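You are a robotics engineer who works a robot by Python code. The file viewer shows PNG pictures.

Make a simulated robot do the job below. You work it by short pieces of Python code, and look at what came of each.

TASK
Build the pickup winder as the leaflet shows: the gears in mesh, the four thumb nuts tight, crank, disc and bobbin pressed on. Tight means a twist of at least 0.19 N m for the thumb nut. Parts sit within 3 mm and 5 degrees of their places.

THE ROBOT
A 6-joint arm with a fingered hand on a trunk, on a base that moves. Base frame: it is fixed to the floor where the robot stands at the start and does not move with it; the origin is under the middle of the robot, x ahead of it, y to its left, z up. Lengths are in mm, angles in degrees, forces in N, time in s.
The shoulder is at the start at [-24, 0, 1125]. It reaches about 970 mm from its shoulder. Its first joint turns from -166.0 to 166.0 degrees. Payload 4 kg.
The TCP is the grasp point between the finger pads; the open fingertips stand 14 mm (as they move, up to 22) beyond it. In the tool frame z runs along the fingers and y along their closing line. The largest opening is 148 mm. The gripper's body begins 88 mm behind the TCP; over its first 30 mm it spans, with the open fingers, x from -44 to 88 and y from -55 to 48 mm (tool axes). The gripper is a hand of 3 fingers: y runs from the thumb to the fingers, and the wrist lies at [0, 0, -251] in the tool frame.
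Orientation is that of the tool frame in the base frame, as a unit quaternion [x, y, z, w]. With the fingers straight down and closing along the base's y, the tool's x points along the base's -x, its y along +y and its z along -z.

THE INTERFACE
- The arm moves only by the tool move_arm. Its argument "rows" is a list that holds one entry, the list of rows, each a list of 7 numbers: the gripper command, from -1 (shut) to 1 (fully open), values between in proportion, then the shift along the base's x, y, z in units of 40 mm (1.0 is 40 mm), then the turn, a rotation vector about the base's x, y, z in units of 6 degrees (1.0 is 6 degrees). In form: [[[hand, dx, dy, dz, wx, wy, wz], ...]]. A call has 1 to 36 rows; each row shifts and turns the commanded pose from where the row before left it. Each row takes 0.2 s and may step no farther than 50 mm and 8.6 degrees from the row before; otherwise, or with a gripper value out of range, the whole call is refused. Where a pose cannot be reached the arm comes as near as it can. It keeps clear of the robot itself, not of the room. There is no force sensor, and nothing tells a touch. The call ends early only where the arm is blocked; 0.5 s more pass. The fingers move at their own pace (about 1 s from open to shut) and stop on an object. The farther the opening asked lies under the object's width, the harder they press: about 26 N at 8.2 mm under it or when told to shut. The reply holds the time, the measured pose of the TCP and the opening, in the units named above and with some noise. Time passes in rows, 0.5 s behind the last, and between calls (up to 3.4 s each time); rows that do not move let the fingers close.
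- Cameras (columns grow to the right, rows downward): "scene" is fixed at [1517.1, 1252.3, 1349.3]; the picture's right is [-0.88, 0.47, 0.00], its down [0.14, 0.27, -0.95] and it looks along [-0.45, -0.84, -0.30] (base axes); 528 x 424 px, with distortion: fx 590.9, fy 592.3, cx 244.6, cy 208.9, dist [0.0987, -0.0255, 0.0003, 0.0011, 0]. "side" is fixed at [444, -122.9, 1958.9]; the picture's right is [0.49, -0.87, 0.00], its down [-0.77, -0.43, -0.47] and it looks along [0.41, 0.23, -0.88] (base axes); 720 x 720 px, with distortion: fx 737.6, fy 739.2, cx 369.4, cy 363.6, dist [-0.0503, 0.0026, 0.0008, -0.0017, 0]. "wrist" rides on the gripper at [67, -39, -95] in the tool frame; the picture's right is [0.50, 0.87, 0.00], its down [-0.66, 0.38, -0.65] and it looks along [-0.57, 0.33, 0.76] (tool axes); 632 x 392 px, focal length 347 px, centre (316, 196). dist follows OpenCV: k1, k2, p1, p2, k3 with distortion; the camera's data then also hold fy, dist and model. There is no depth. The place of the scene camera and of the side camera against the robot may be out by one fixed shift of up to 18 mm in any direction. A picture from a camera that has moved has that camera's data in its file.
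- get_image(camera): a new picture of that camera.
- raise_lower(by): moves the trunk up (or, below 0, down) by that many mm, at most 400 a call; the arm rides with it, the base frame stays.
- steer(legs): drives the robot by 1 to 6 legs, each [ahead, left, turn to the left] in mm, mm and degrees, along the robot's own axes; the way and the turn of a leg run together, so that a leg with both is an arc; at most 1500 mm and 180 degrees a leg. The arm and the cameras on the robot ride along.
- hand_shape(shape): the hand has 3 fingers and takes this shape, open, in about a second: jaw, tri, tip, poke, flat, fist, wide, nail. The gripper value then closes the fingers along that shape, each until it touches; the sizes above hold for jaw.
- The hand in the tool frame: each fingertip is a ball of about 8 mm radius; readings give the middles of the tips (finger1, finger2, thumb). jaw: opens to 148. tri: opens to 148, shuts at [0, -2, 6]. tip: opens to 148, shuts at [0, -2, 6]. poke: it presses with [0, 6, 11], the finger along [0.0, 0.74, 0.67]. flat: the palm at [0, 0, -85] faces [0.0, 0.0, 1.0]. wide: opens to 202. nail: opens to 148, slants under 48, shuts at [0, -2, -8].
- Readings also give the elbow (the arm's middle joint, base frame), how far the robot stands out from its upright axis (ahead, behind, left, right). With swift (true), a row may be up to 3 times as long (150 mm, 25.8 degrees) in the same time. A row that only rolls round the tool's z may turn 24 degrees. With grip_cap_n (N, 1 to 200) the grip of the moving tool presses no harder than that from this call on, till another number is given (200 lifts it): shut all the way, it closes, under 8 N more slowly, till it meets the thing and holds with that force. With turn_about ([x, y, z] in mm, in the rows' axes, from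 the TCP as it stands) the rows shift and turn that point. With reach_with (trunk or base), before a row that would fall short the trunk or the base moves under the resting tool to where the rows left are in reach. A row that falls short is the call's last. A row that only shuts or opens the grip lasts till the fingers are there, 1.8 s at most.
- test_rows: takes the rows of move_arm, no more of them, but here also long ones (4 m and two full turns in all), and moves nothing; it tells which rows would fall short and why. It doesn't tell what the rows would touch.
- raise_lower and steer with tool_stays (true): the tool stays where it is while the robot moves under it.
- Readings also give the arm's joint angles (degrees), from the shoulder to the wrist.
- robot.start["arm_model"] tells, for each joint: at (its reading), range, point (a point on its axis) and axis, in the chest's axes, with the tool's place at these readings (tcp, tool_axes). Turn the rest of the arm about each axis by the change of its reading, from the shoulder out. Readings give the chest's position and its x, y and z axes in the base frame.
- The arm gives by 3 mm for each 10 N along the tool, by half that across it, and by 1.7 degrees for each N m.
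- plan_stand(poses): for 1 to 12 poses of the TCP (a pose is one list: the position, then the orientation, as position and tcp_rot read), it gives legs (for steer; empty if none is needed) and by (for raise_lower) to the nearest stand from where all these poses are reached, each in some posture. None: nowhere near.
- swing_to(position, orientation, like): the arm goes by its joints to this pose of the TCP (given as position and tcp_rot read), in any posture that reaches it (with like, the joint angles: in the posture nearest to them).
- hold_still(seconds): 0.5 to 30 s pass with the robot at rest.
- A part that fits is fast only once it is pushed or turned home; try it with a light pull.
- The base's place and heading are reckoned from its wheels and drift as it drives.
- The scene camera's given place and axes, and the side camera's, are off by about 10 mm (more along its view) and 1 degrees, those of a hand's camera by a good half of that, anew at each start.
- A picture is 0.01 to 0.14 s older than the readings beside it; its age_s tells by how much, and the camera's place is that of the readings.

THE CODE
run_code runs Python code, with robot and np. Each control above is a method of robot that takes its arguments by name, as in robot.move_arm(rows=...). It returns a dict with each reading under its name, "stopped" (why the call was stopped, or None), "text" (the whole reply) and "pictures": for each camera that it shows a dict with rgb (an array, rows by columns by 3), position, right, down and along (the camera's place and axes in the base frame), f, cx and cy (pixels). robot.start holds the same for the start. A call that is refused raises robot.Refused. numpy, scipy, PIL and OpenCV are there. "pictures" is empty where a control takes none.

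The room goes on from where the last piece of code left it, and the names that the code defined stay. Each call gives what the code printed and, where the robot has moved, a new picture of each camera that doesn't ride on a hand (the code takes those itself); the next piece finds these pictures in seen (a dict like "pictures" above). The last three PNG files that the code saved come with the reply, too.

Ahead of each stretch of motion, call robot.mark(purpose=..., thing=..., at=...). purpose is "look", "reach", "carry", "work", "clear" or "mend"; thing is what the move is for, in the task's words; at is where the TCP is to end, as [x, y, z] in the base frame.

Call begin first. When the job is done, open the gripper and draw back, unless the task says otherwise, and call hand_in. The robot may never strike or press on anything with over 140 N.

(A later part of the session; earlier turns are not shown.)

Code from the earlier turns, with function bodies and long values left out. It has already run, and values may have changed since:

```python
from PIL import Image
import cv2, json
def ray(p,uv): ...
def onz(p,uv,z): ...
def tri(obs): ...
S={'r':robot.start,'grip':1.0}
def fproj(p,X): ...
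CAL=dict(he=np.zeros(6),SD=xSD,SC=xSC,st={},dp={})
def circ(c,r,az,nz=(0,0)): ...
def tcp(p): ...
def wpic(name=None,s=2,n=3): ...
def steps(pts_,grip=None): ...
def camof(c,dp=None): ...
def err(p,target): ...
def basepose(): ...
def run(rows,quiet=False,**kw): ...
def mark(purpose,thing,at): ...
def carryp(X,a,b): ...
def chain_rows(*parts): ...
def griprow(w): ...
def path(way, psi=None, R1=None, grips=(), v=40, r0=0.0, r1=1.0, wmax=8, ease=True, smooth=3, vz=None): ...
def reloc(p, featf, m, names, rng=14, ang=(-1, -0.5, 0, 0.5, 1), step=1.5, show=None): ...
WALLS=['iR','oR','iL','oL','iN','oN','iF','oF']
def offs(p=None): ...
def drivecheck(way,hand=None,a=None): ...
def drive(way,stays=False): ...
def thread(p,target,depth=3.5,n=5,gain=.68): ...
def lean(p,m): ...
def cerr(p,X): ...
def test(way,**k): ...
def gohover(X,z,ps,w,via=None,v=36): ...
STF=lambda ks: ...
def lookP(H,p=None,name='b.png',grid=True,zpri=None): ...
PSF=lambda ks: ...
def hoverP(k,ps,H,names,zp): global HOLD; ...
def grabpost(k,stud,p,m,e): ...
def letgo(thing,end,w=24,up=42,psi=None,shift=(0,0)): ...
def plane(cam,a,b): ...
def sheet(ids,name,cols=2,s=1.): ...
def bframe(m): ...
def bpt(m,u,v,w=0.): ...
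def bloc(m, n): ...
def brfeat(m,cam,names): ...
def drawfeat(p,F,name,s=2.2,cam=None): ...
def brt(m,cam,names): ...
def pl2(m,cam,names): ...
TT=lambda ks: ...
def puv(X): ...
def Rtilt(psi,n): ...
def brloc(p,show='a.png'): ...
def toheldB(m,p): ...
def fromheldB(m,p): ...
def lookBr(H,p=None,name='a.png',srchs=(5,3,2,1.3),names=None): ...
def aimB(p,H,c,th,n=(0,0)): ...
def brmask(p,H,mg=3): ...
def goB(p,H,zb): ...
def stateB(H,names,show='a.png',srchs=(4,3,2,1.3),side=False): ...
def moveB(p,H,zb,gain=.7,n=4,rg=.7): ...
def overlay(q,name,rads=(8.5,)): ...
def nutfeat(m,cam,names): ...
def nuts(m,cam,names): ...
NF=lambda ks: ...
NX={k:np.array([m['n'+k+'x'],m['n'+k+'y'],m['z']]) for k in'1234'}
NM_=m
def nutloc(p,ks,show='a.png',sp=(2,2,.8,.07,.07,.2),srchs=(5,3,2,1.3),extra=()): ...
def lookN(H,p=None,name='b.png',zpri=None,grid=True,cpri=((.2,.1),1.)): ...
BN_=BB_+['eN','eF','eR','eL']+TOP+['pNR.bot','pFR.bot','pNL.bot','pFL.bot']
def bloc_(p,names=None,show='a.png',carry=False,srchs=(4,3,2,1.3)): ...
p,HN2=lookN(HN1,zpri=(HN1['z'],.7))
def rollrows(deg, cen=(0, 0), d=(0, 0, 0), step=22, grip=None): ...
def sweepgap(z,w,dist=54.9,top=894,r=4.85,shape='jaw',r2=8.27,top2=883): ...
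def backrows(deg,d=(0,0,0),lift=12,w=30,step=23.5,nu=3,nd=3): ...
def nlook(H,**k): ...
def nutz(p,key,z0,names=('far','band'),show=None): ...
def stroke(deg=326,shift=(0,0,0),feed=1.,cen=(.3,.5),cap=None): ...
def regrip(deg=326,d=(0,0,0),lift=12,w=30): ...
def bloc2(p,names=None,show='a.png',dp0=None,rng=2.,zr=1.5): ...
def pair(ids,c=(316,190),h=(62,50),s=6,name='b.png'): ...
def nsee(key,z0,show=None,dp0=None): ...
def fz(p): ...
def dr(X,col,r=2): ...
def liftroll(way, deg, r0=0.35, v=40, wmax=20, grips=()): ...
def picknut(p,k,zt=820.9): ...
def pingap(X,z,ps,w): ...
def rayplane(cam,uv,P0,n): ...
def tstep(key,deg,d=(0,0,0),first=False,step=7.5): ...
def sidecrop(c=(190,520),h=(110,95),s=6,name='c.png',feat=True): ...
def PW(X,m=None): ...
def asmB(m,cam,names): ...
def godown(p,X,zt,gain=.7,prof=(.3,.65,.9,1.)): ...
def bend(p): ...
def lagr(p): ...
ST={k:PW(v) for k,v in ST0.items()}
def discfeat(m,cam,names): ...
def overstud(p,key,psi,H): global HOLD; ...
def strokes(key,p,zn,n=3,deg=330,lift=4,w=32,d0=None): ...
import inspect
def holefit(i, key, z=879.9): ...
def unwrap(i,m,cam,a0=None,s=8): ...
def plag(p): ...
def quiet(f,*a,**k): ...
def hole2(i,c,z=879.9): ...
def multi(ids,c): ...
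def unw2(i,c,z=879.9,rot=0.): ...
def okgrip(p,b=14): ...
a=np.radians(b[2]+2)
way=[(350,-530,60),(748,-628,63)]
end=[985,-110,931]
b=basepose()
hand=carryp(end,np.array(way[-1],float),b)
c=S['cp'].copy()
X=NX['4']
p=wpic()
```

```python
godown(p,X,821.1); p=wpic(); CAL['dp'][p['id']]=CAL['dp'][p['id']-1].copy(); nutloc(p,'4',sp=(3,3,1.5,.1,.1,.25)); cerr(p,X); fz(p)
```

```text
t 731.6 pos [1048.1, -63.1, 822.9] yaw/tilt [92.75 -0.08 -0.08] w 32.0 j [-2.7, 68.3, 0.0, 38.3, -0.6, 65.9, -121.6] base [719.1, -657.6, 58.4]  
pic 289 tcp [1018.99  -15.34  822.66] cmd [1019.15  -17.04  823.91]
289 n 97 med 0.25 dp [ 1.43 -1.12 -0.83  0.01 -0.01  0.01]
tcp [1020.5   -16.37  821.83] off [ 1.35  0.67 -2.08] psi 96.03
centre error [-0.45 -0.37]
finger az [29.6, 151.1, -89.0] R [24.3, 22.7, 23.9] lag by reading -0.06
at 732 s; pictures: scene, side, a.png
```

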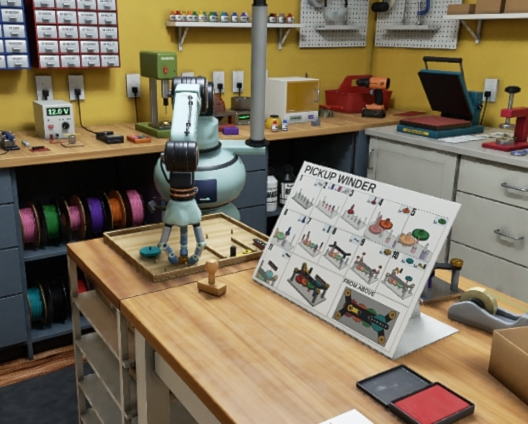

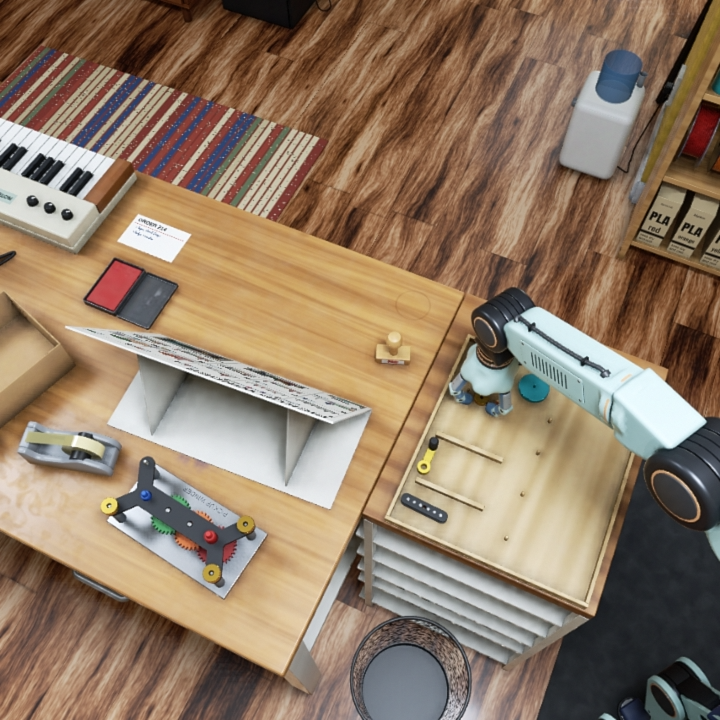

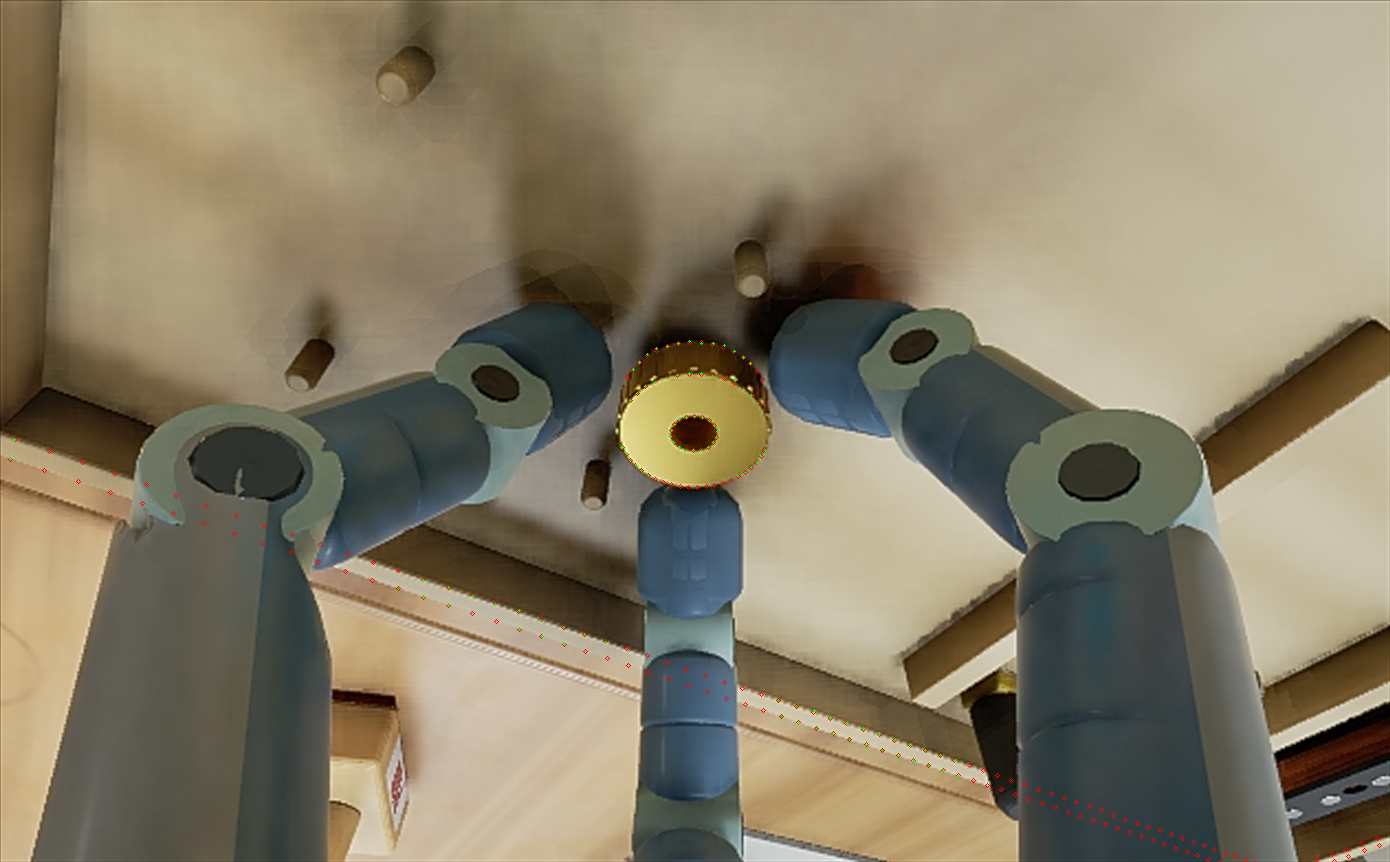

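```python
way=[(352,-530,57),(185,-108,53)]; end=[572,335,925]; b=basepose(); hand=carryp(end,np.array(way[-1],float),b); print(hand); drivecheck(way,hand=hand)
run(steps([S['cp']+[-.3,-.25,-.6]],grip=-1.)+griprow(None),grip_cap_n=12); print(S['r']['fingertips'])
mark('carry','thumb nut',ST['FL']+[0,0,10]); c=S['cp'].copy()
run(steps([c+[0,0,5],c+[0,0,13]])+[] ,quiet=True) if False else None
rows=chain_rows(lambda:steps([c+[0,0,5],c+[0,0,13]]),lambda:path([c+[0,0,45],(c+hand)/2+[0,0,35],hand],psi=105+b[2]-way[-1][2],v=36,r0=.2))
run(rows); p,Hn=lookN(dict(HN2,x=.3,y=0,z=-2.,tx=0.,ty=0.),zpri=(-1.9,.5))
```

```text
[1040.56 -132.8   925.  ]
legs [[-105.0, 370.0, -5.0], [250.0, 379.0, -4.0]] box gaps bin/cart/table [[23, 49, 230], [-65, 81, 45]] round cart 307 | hand-leaflet 115 hand ends [572. 335. 925.] min y -629
t 732.7 pos [1048.1, -63.0, 823.3] yaw/tilt [92.75 -0.08 -0.08] w 23.4 j [-2.7, 68.2, 0.0, 38.3, -0.6, 65.9, -121.6] base [719.1, -657.6, 58.4]  
[[16.2, 9.6, 4.8], [-15.1, 8.3, 4.8], [0.7, -18.4, 4.9]]
t 734.9 pos [1062.3, -179.6, 923.5] yaw/tilt [110.36   0.04   0.25] w 23.8 j [4.1, 41.5, 0.0, 75.9, 0.8, 55.0, -146.4] base [719.1, -657.6, 58.4]  
pic 290 tcp [1040.77 -131.16  924.25] cmd [1040.56 -132.8   925.  ]
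held {'x': -0.447, 'y': -0.29, 'z': -2.387, 'tx': 0.007, 'ty': 0.005} n 53 med 0.26
bottom [ -0.35  -0.22 -15.08] lean [ 0.59 -0.36] psi 113.42 [[16.6, 9.3, 4.5], [-15.1, 9.1, 5.3], [0.0, -18.8, 4.9]]
at 735 s; pictures: scene, side, b.png
```

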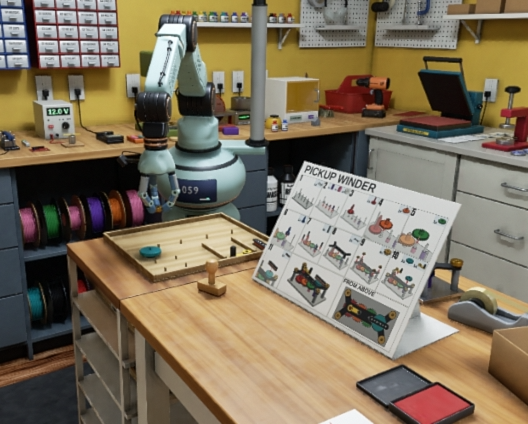

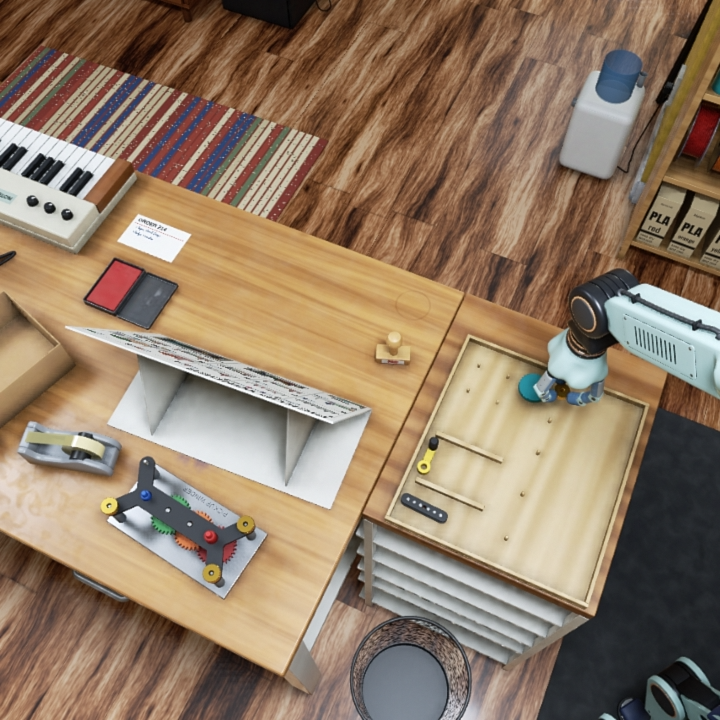

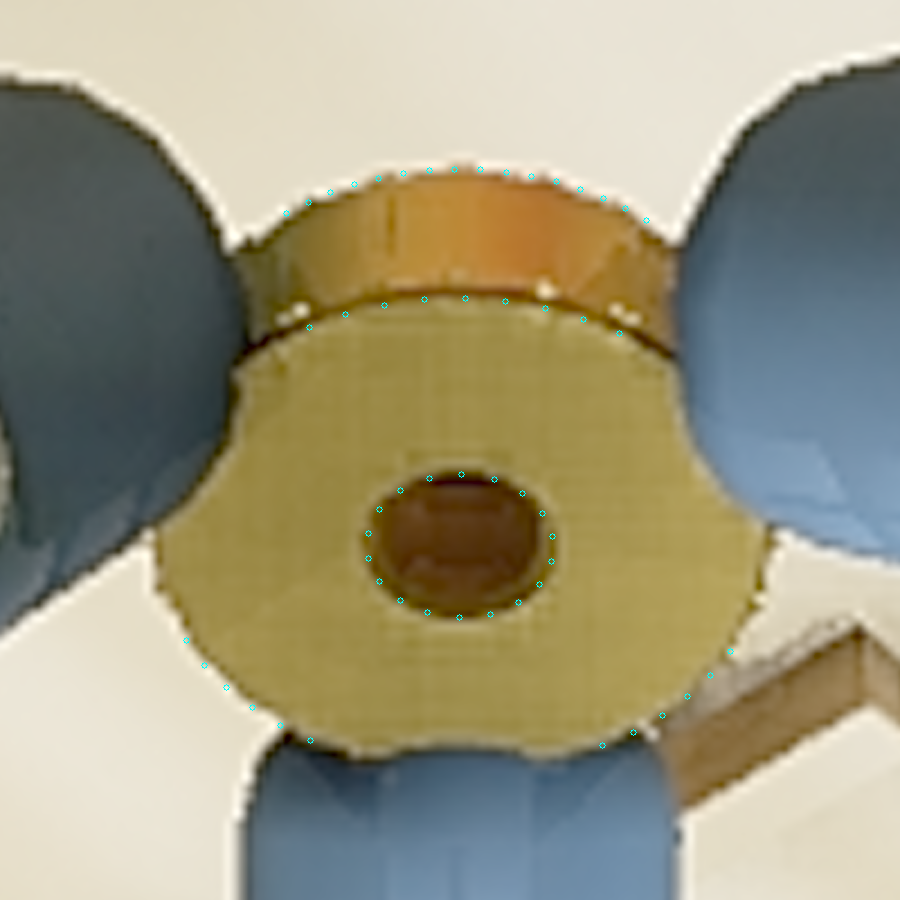

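```python
way=[(338,-535,63),(183,-108,53)]; drivecheck(way)
drive(way); p=wpic(); p,Hn=lookN(Hn,p,grid=False,zpri=(-2.2,.4)); reloc(p,asmB,{},BN_,rng=24,step=2,show='a.png'); S['cp']=tcp(p)[0].copy()
```

```text
legs [[-97.0, 385.0, 1.0], [280.0, 358.0, -10.0]] box gaps bin/cart/table [[26, 49, 236], [-60, 84, 46]] round cart 306 | hand-leaflet 156 hand ends [570. 335. 925.] min y -629
legs [[-97.0, 385.0, 1.0], [280.0, 358.0, -10.0]] box gaps bin/cart/table [[26, 49, 236], [-60, 84, 46]] round cart 306 | hand-leaflet 156 hand ends [570. 335. 925.] min y -629
t 742.4 pos [614.6, 305.4, 924.9] yaw/tilt [100.96  -0.    -0.  ] w 24.0 j [4.0, 41.5, 0.0, 75.9, 0.7, 55.2, -146.2] base [199.9, -110.5, 49.1]  
base [ 175.22 -111.32   52.29] cp [566.11 327.03 924.9 ] psi cmd [104.15   0.     0.  ]
pic 291 tcp [565.76 327.75 924.29] cmd [566.11 327.03 924.9 ]
held {'x': -0.325, 'y': -0.106, 'z': -2.334, 'tx': 0.003, 'ty': -0.013} n 50 med 0.29
bottom [ -0.29  -0.27 -15.03] lean [-0.54 -0.29] psi 104.1 [[16.6, 9.3, 4.5], [-14.4, 8.0, 5.4], [-0.5, -17.7, 5.2]]
291 n 287 med 0.28 dp [ 0.56 -0.38 -0.01 -0.02 -0.03  0.51]
291 n 276 med 0.25 dp [ 0.05 -0.04  0.02 -0.01 -0.02  0.  ]
st [-26.93  28.33   3.2 ] base [ 180.08 -115.52   52.3 ] tcp [570.63 323.56 924.28] cmd [570.89 322.9  924.9 ]
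at 742 s; pictures: scene, side, b.png, a.png
```

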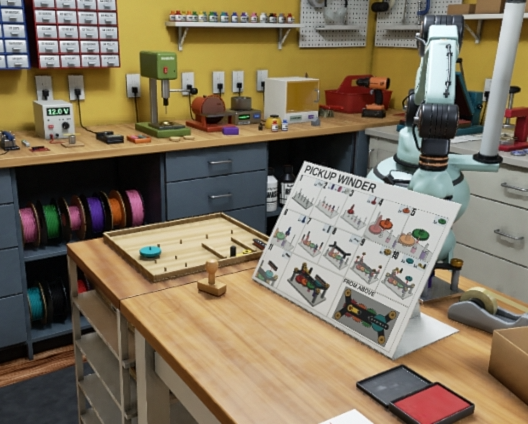

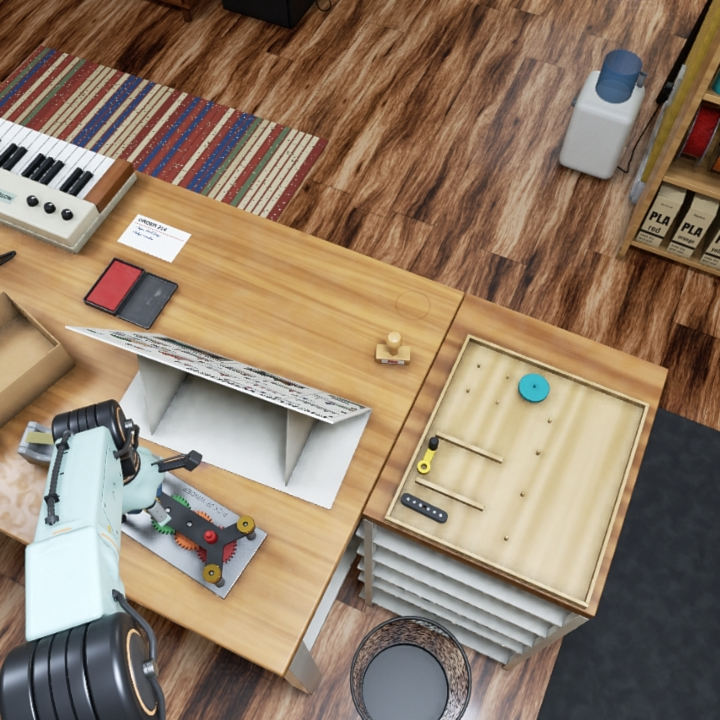

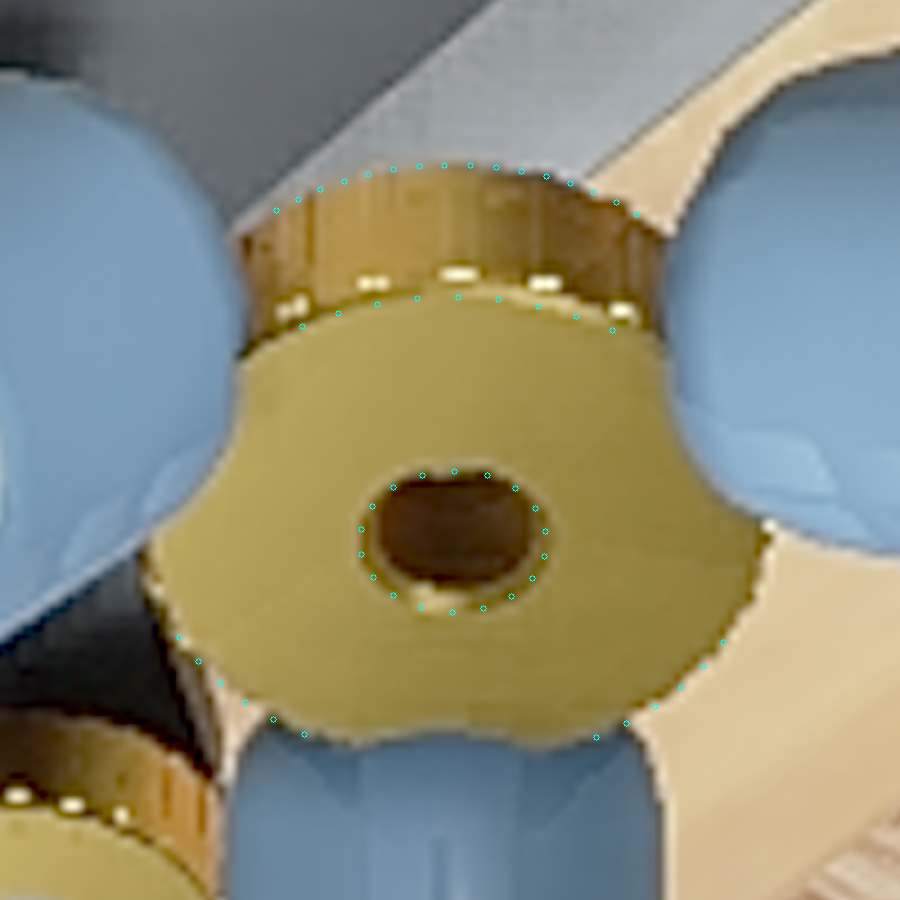

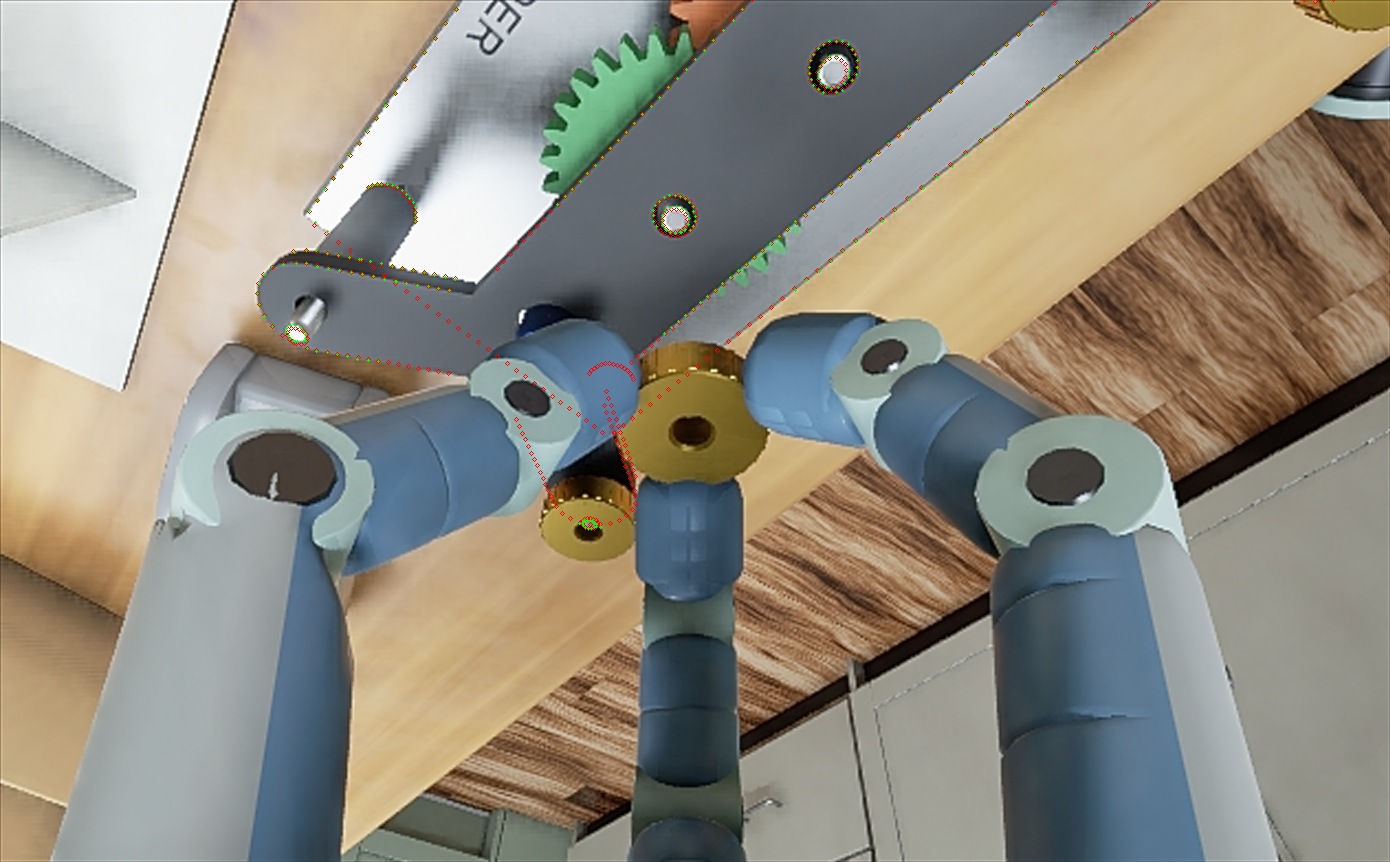

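```python
test([[*ST['FL'][:2],900],[*ST['FL'][:2],880]],psi=123)
p,Hn=overstud(p,'FL',123,Hn); print(p['r']['joint angles'],lean(p,Hn))
```

```text
every row is in reach
fingertips at the last pose, as now bent (base frame): [[676.0, 352.0, 875.0], [661.0, 380.0, 875.0], [691.0, 380.0, 875.0]]
t 744.2 pos [675.8, 370.8, 896.3] yaw/tilt [119.9    0.26  -0.02] w 23.3 j [3.8, 60.8, 0.0, 41.3, 0.7, 70.2, -164.8] base [199.9, -110.2, 49.1]  
pic 292 tcp [627.52 392.41 896.38] cmd [627.1  392.65 897.22]
292 n 225 med 0.18 dp [-0.94 -0.49 -0.03  0.12  0.09  0.02]
held {'x': -0.358, 'y': -0.285, 'z': -1.738, 'tx': -0.051, 'ty': -0.015} n 46 med 0.26
bottom [ -1.01  -0.47 -14.43] lean [-2.18  1.68] psi 123.1 [[15.5, 8.4, 5.2], [-15.8, 9.5, 6.3], [-0.5, -17.7, 5.2]]
tcp [626.44 392.03 896.56] to go [ 0.37  0.62 -5.94]
[3.8, 60.8, 0.0, 41.3, 0.7, 70.2, -164.8] [-2.18  1.68]
at 744 s; pictures: scene, side, a.png, b.png
```

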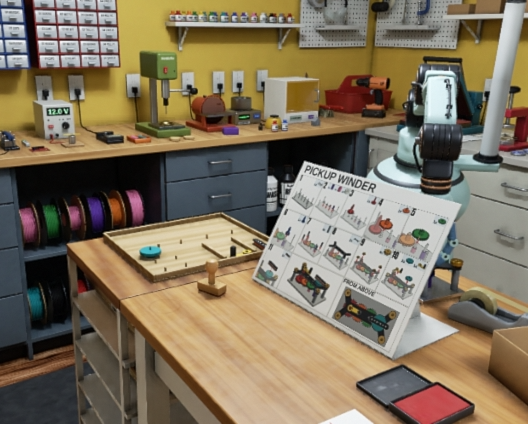

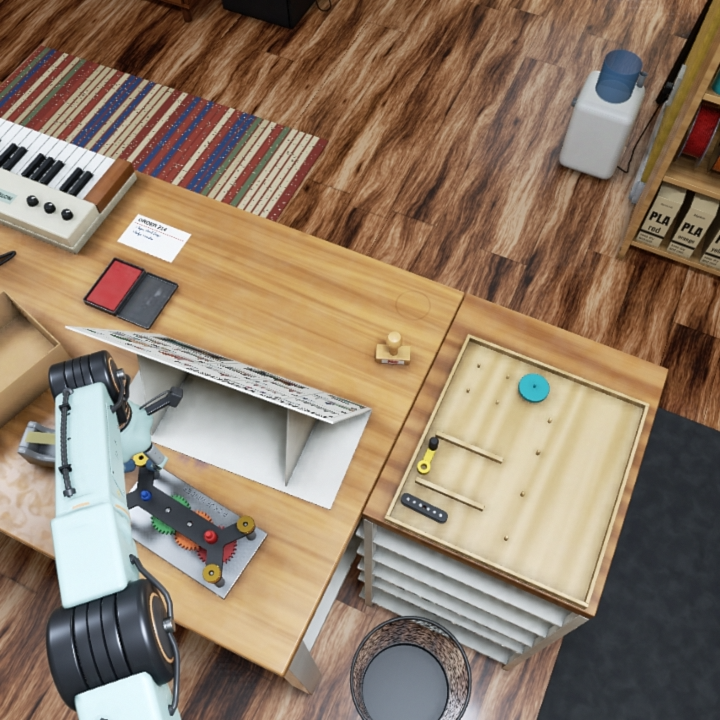

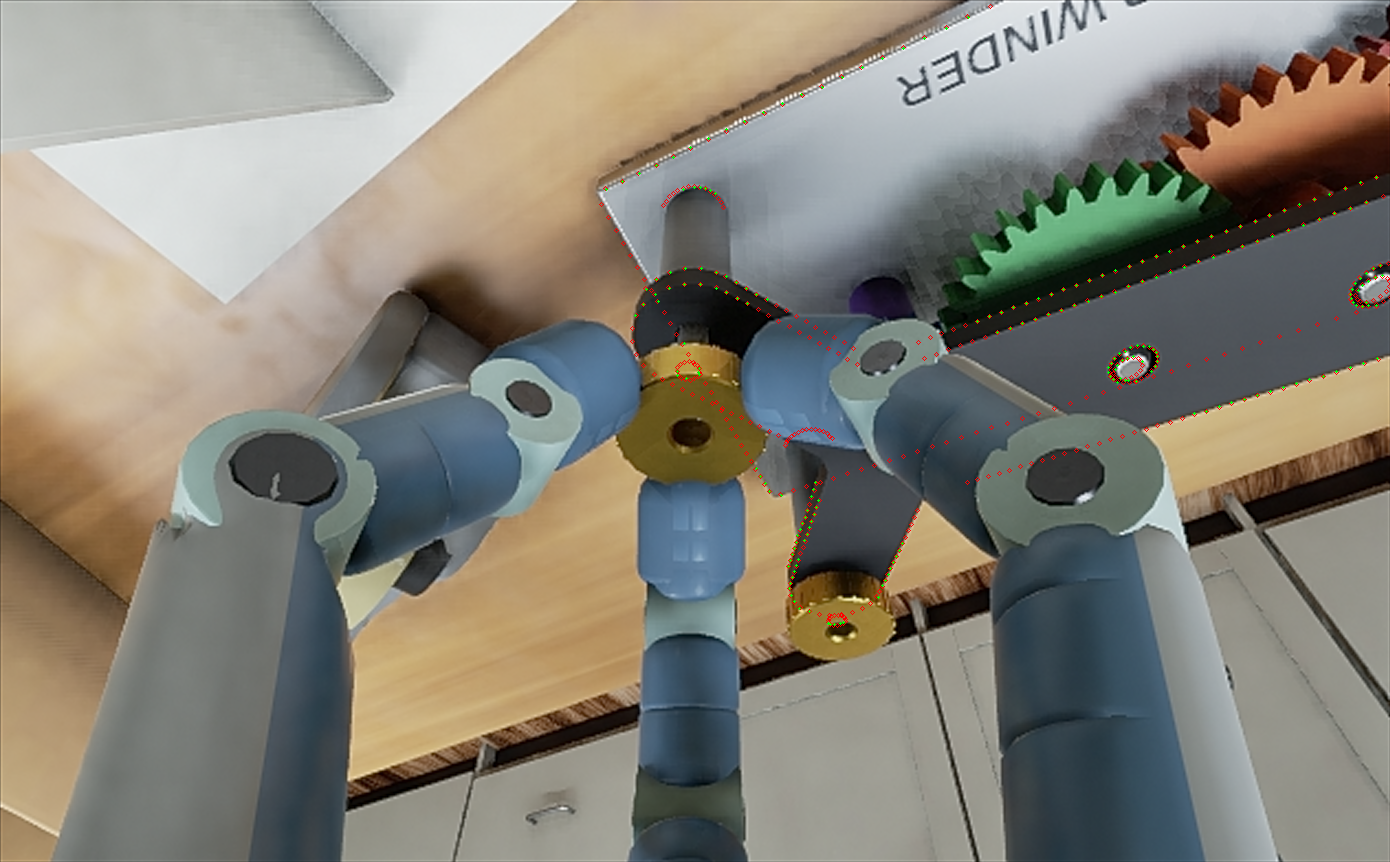

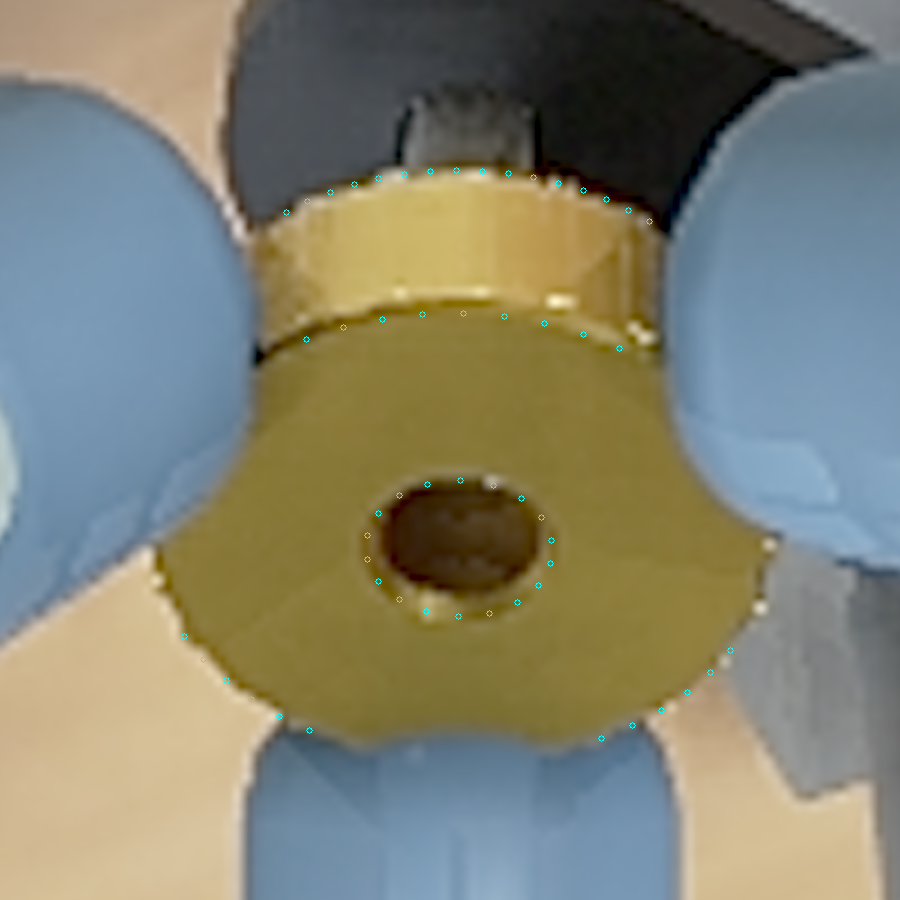

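```python
p,H2=lookN(Hn,p,grid=False,zpri=(-2.25,.25),name=None); HOLD=np.array([H2['x']+4*H2['tx'],H2['y']+4*H2['ty'],H2['z']-H2['H']]); e=err(p,ST['FL'])
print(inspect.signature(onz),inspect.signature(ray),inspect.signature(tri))
cam=camof(292); cam1=camof(291)
tip=onz(cam,(390/2.2,97/2.2),806); print('tip',tip, onz(cam1,(135/2.2,191/2.2),806))
# hypotenuse: plane through the camera and two picture points, cut with the brace's upright plane (azimuth 8.3 deg)
def hyp(cam,uv,tip):
    d=np.array(ray(cam,uv)); d=d[-1] if d.ndim>1 else d; n=np.array([-np.sin(np.radians(8.3)),np.cos(np.radians(8.3)),0]); s=(tip-cam['position'])@n/(d@n); return cam['position']+s*d
for c,uv in ((cam,(2/2.2,152/2.2)),(cam,(200/2.2,124/2.2)),(cam1,(2/2.2,236/2.2))):
    Xh=hyp(c,uv,tip); print(Xh,'slope %.3f'%(np.hypot(*(Xh-tip)[:2])/(Xh[2]-tip[2])))
cs,M=sidecrop(c=(150,400),h=(70,70),s=9,feat=False)
t,Rt=tcp(p); im=np.array(Image.open('c.png'))
for z,r,col in ((103,105,(255,0,0)),):
    for a in fproj(cs,circ(t+[0,0,z],r,np.arange(0,360,3.)))@M[:,:2].T+M[:,2]: cv2.circle(im,(int(a[0]),int(a[1])),2,col,-1)
u=np.array([np.cos(np.radians(8.3))*.28,np.sin(np.radians(8.3))*.28,1])
for a in fproj(cs,np.array([[680,445.5,805]+u*h for h in range(0,200,10)]))@M[:,:2].T+M[:,2]: cv2.circle(im,(int(a[0]),int(a[1])),2,(0,0,255),-1)
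Image.fromarray(im).save('c.png')
```

```text
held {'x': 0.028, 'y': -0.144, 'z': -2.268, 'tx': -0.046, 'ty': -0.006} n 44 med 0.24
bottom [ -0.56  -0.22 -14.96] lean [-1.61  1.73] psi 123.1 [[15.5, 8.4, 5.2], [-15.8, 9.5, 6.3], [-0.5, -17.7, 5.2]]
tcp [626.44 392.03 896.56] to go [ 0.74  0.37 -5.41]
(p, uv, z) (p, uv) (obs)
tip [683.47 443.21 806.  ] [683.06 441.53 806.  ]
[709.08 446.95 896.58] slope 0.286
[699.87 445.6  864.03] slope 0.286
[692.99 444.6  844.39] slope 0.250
at 744 s; pictures: c.png
```

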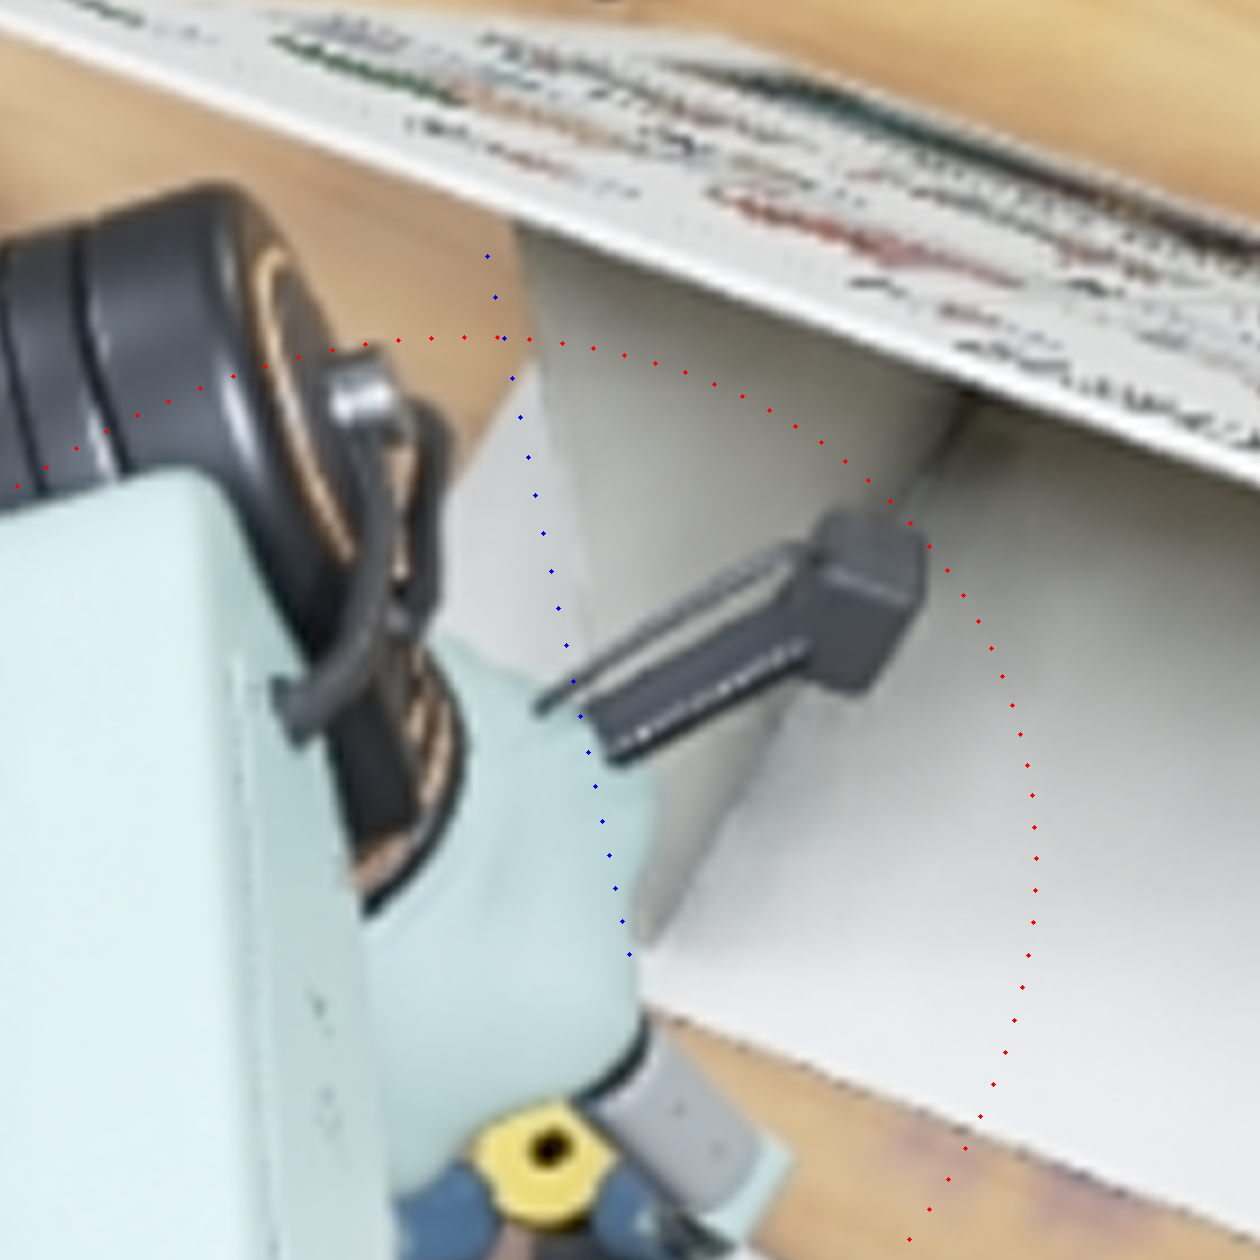

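```python
Hn=dict(H2,tx=-.02,ty=-.008); HOLD=np.array([-.2,-.17,-14.95]); err(p,ST['FL'])
thread(p,ST['FL'],depth=5); p=wpic(); bloc2(p); p,H3=lookN(Hn,p,grid=False,zpri=(-2.1,.5)); err(p,ST['FL']); print('offs',offs(p)); fz(p)
```

```text
tcp [626.44 392.03 896.56] to go [ 0.71  0.41 -5.42]
t 745.5 pos [675.9, 371.0, 885.8] yaw/tilt [119.74   0.16   0.04] w 22.6 j [3.8, 61.8, 0.0, 41.1, 0.7, 69.4, -164.8] base [199.9, -110.2, 49.1]  
pic 293 tcp [628.06 392.73 885.81] cmd [627.59 392.93 886.8 ]
293 n 180 med 0.19 dp [-0.33 -0.94  0.25  0.06  0.07  0.11]
held {'x': -0.094, 'y': -0.001, 'z': -2.315, 'tx': 0.018, 'ty': 0.012} n 47 med 0.27
bottom [  0.13   0.15 -15.01] lean [ 1.23 -0.71] psi 123.1 [[14.9, 8.6, 5.1], [-13.5, 7.7, 5.4], [-0.4, -15.8, 3.8]]
tcp [627.59 391.72 886.2 ] to go [-0.44  0.73  4.94]
offs [-0.   -1.21 -0.6 ]
finger az [30.0, 150.3, -91.5] R [17.2, 15.5, 15.8] lag by reading -0.11
at 746 s; pictures: scene, side, a.png, b.png
```

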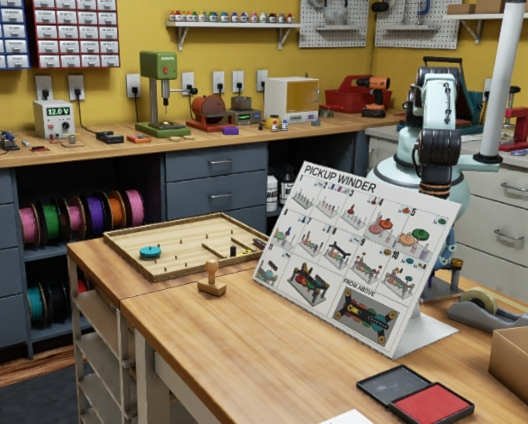

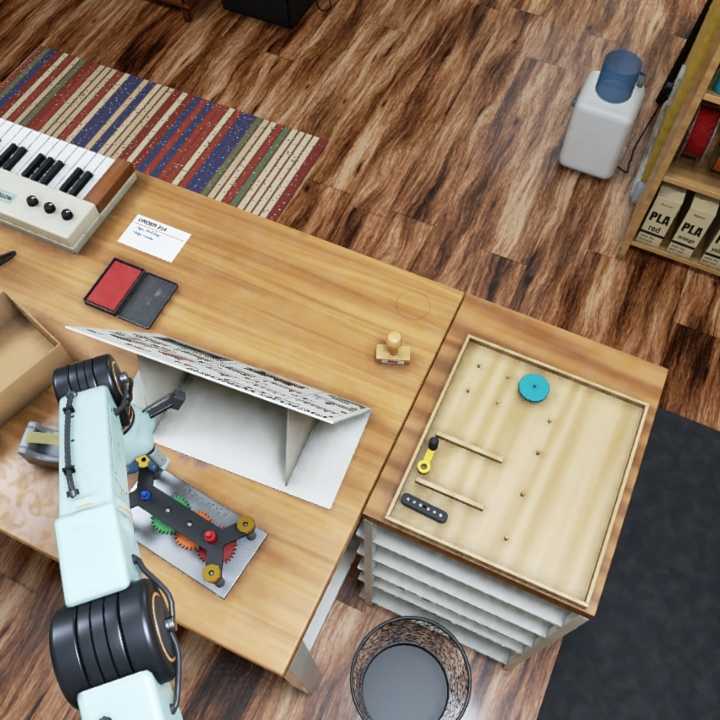

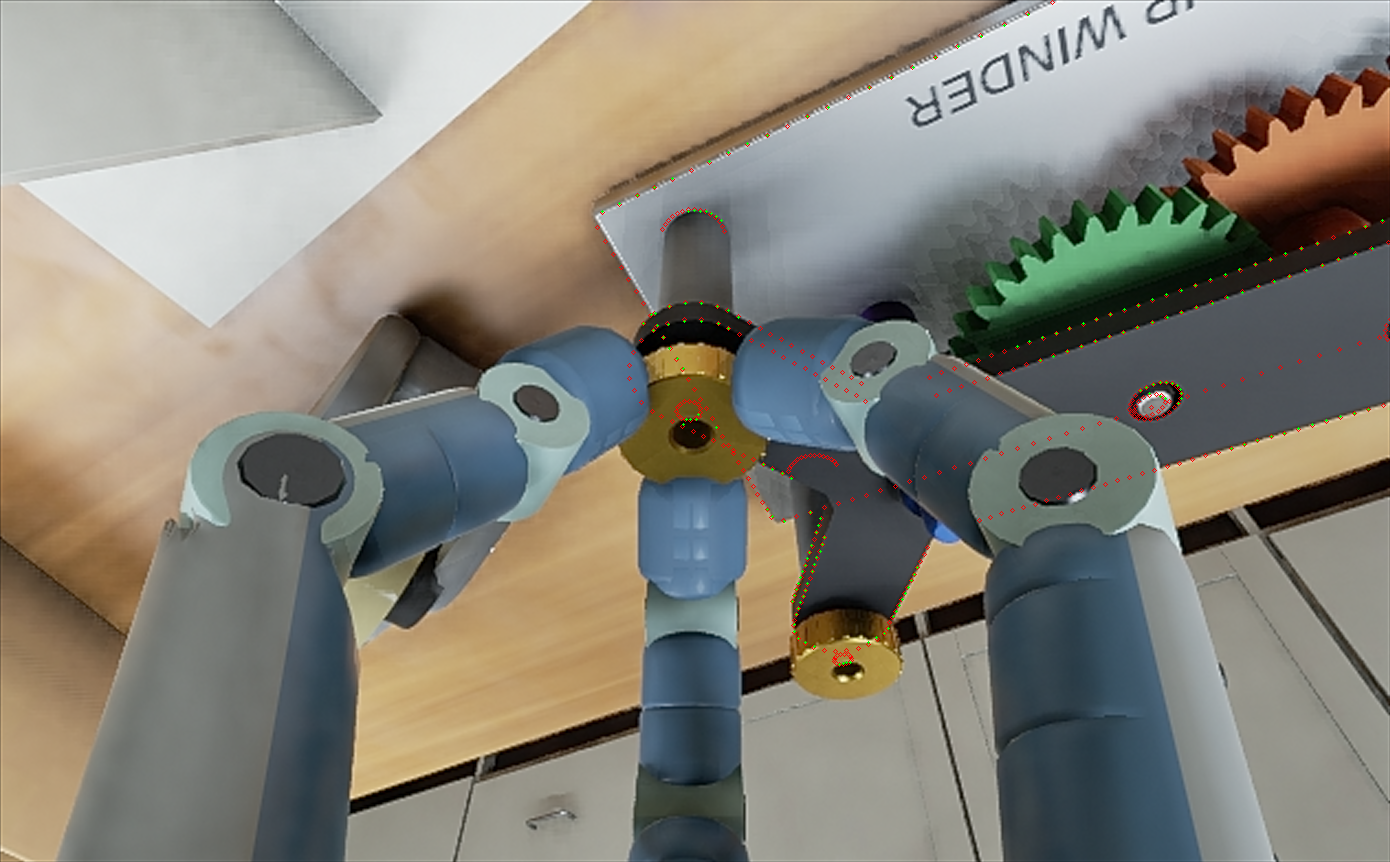

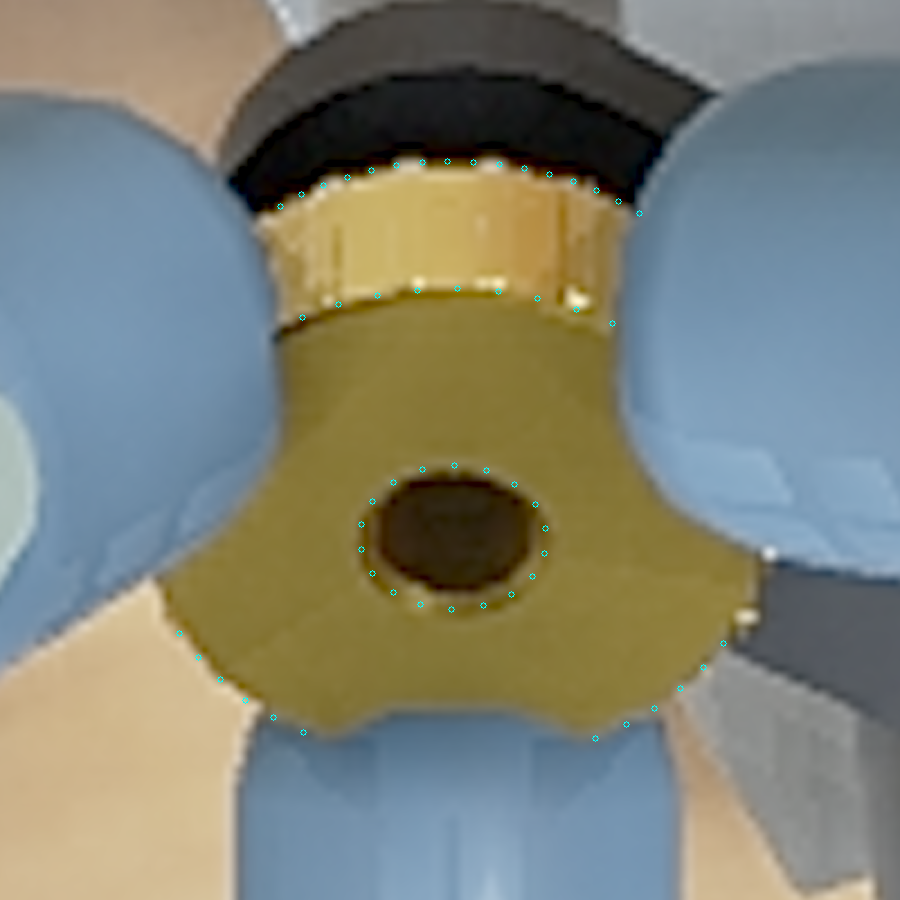

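```python
mark('work','thumb nut',ST['FL']+[0,0,7]); cen=(0.,.1)
run(chain_rows(lambda:rollrows(-24,cen,d=(-.2,.3,-1.1),step=12),lambda:rollrows(-258,cen,d=(0,0,-1.0),step=23.5),lambda:rollrows(-48,cen,d=(0,0,-.2),step=12)),swift=True)
p,zn=nsee('FL',883.2); fz(p); pair([293,p['id']],h=(45,42),s=9); sidecrop(c=(150,400),h=(70,70),s=9,feat=False);
```

```text
t 749.4 pos [675.0, 371.1, 884.9] yaw/tilt [149.73  -0.11   0.03] w 22.8 j [3.7, 61.9, 0.0, 41.1, 0.4, 69.4, 165.6] base [199.9, -110.2, 49.1]  
pic 294 tcp [627.67 392.34 884.39] cmd [627.35 393.27 884.5 ]
294 n 134 med 0.20 dp [-0.11 -0.29  0.82  0.17  0.02  0.05]
fit {'x': 627.39, 'y': 392.04, 'z': 882.75} n 28 med 0.29
nut top 882.75 tcp-stud [ 0.15 -0.2   2.5 ] offs [ 0.17 -1.02  0.75] psi lag -0.11 cmd psi 153.05 [[16.9, 8.1, 4.8], [-13.5, 7.7, 5.4], [-0.4, -15.8, 3.8]]
finger az [25.6, 150.3, -91.5] R [18.7, 15.5, 15.8] lag by reading -0.12
at 749 s; pictures: scene, side, a.png, b.png, c.png
```

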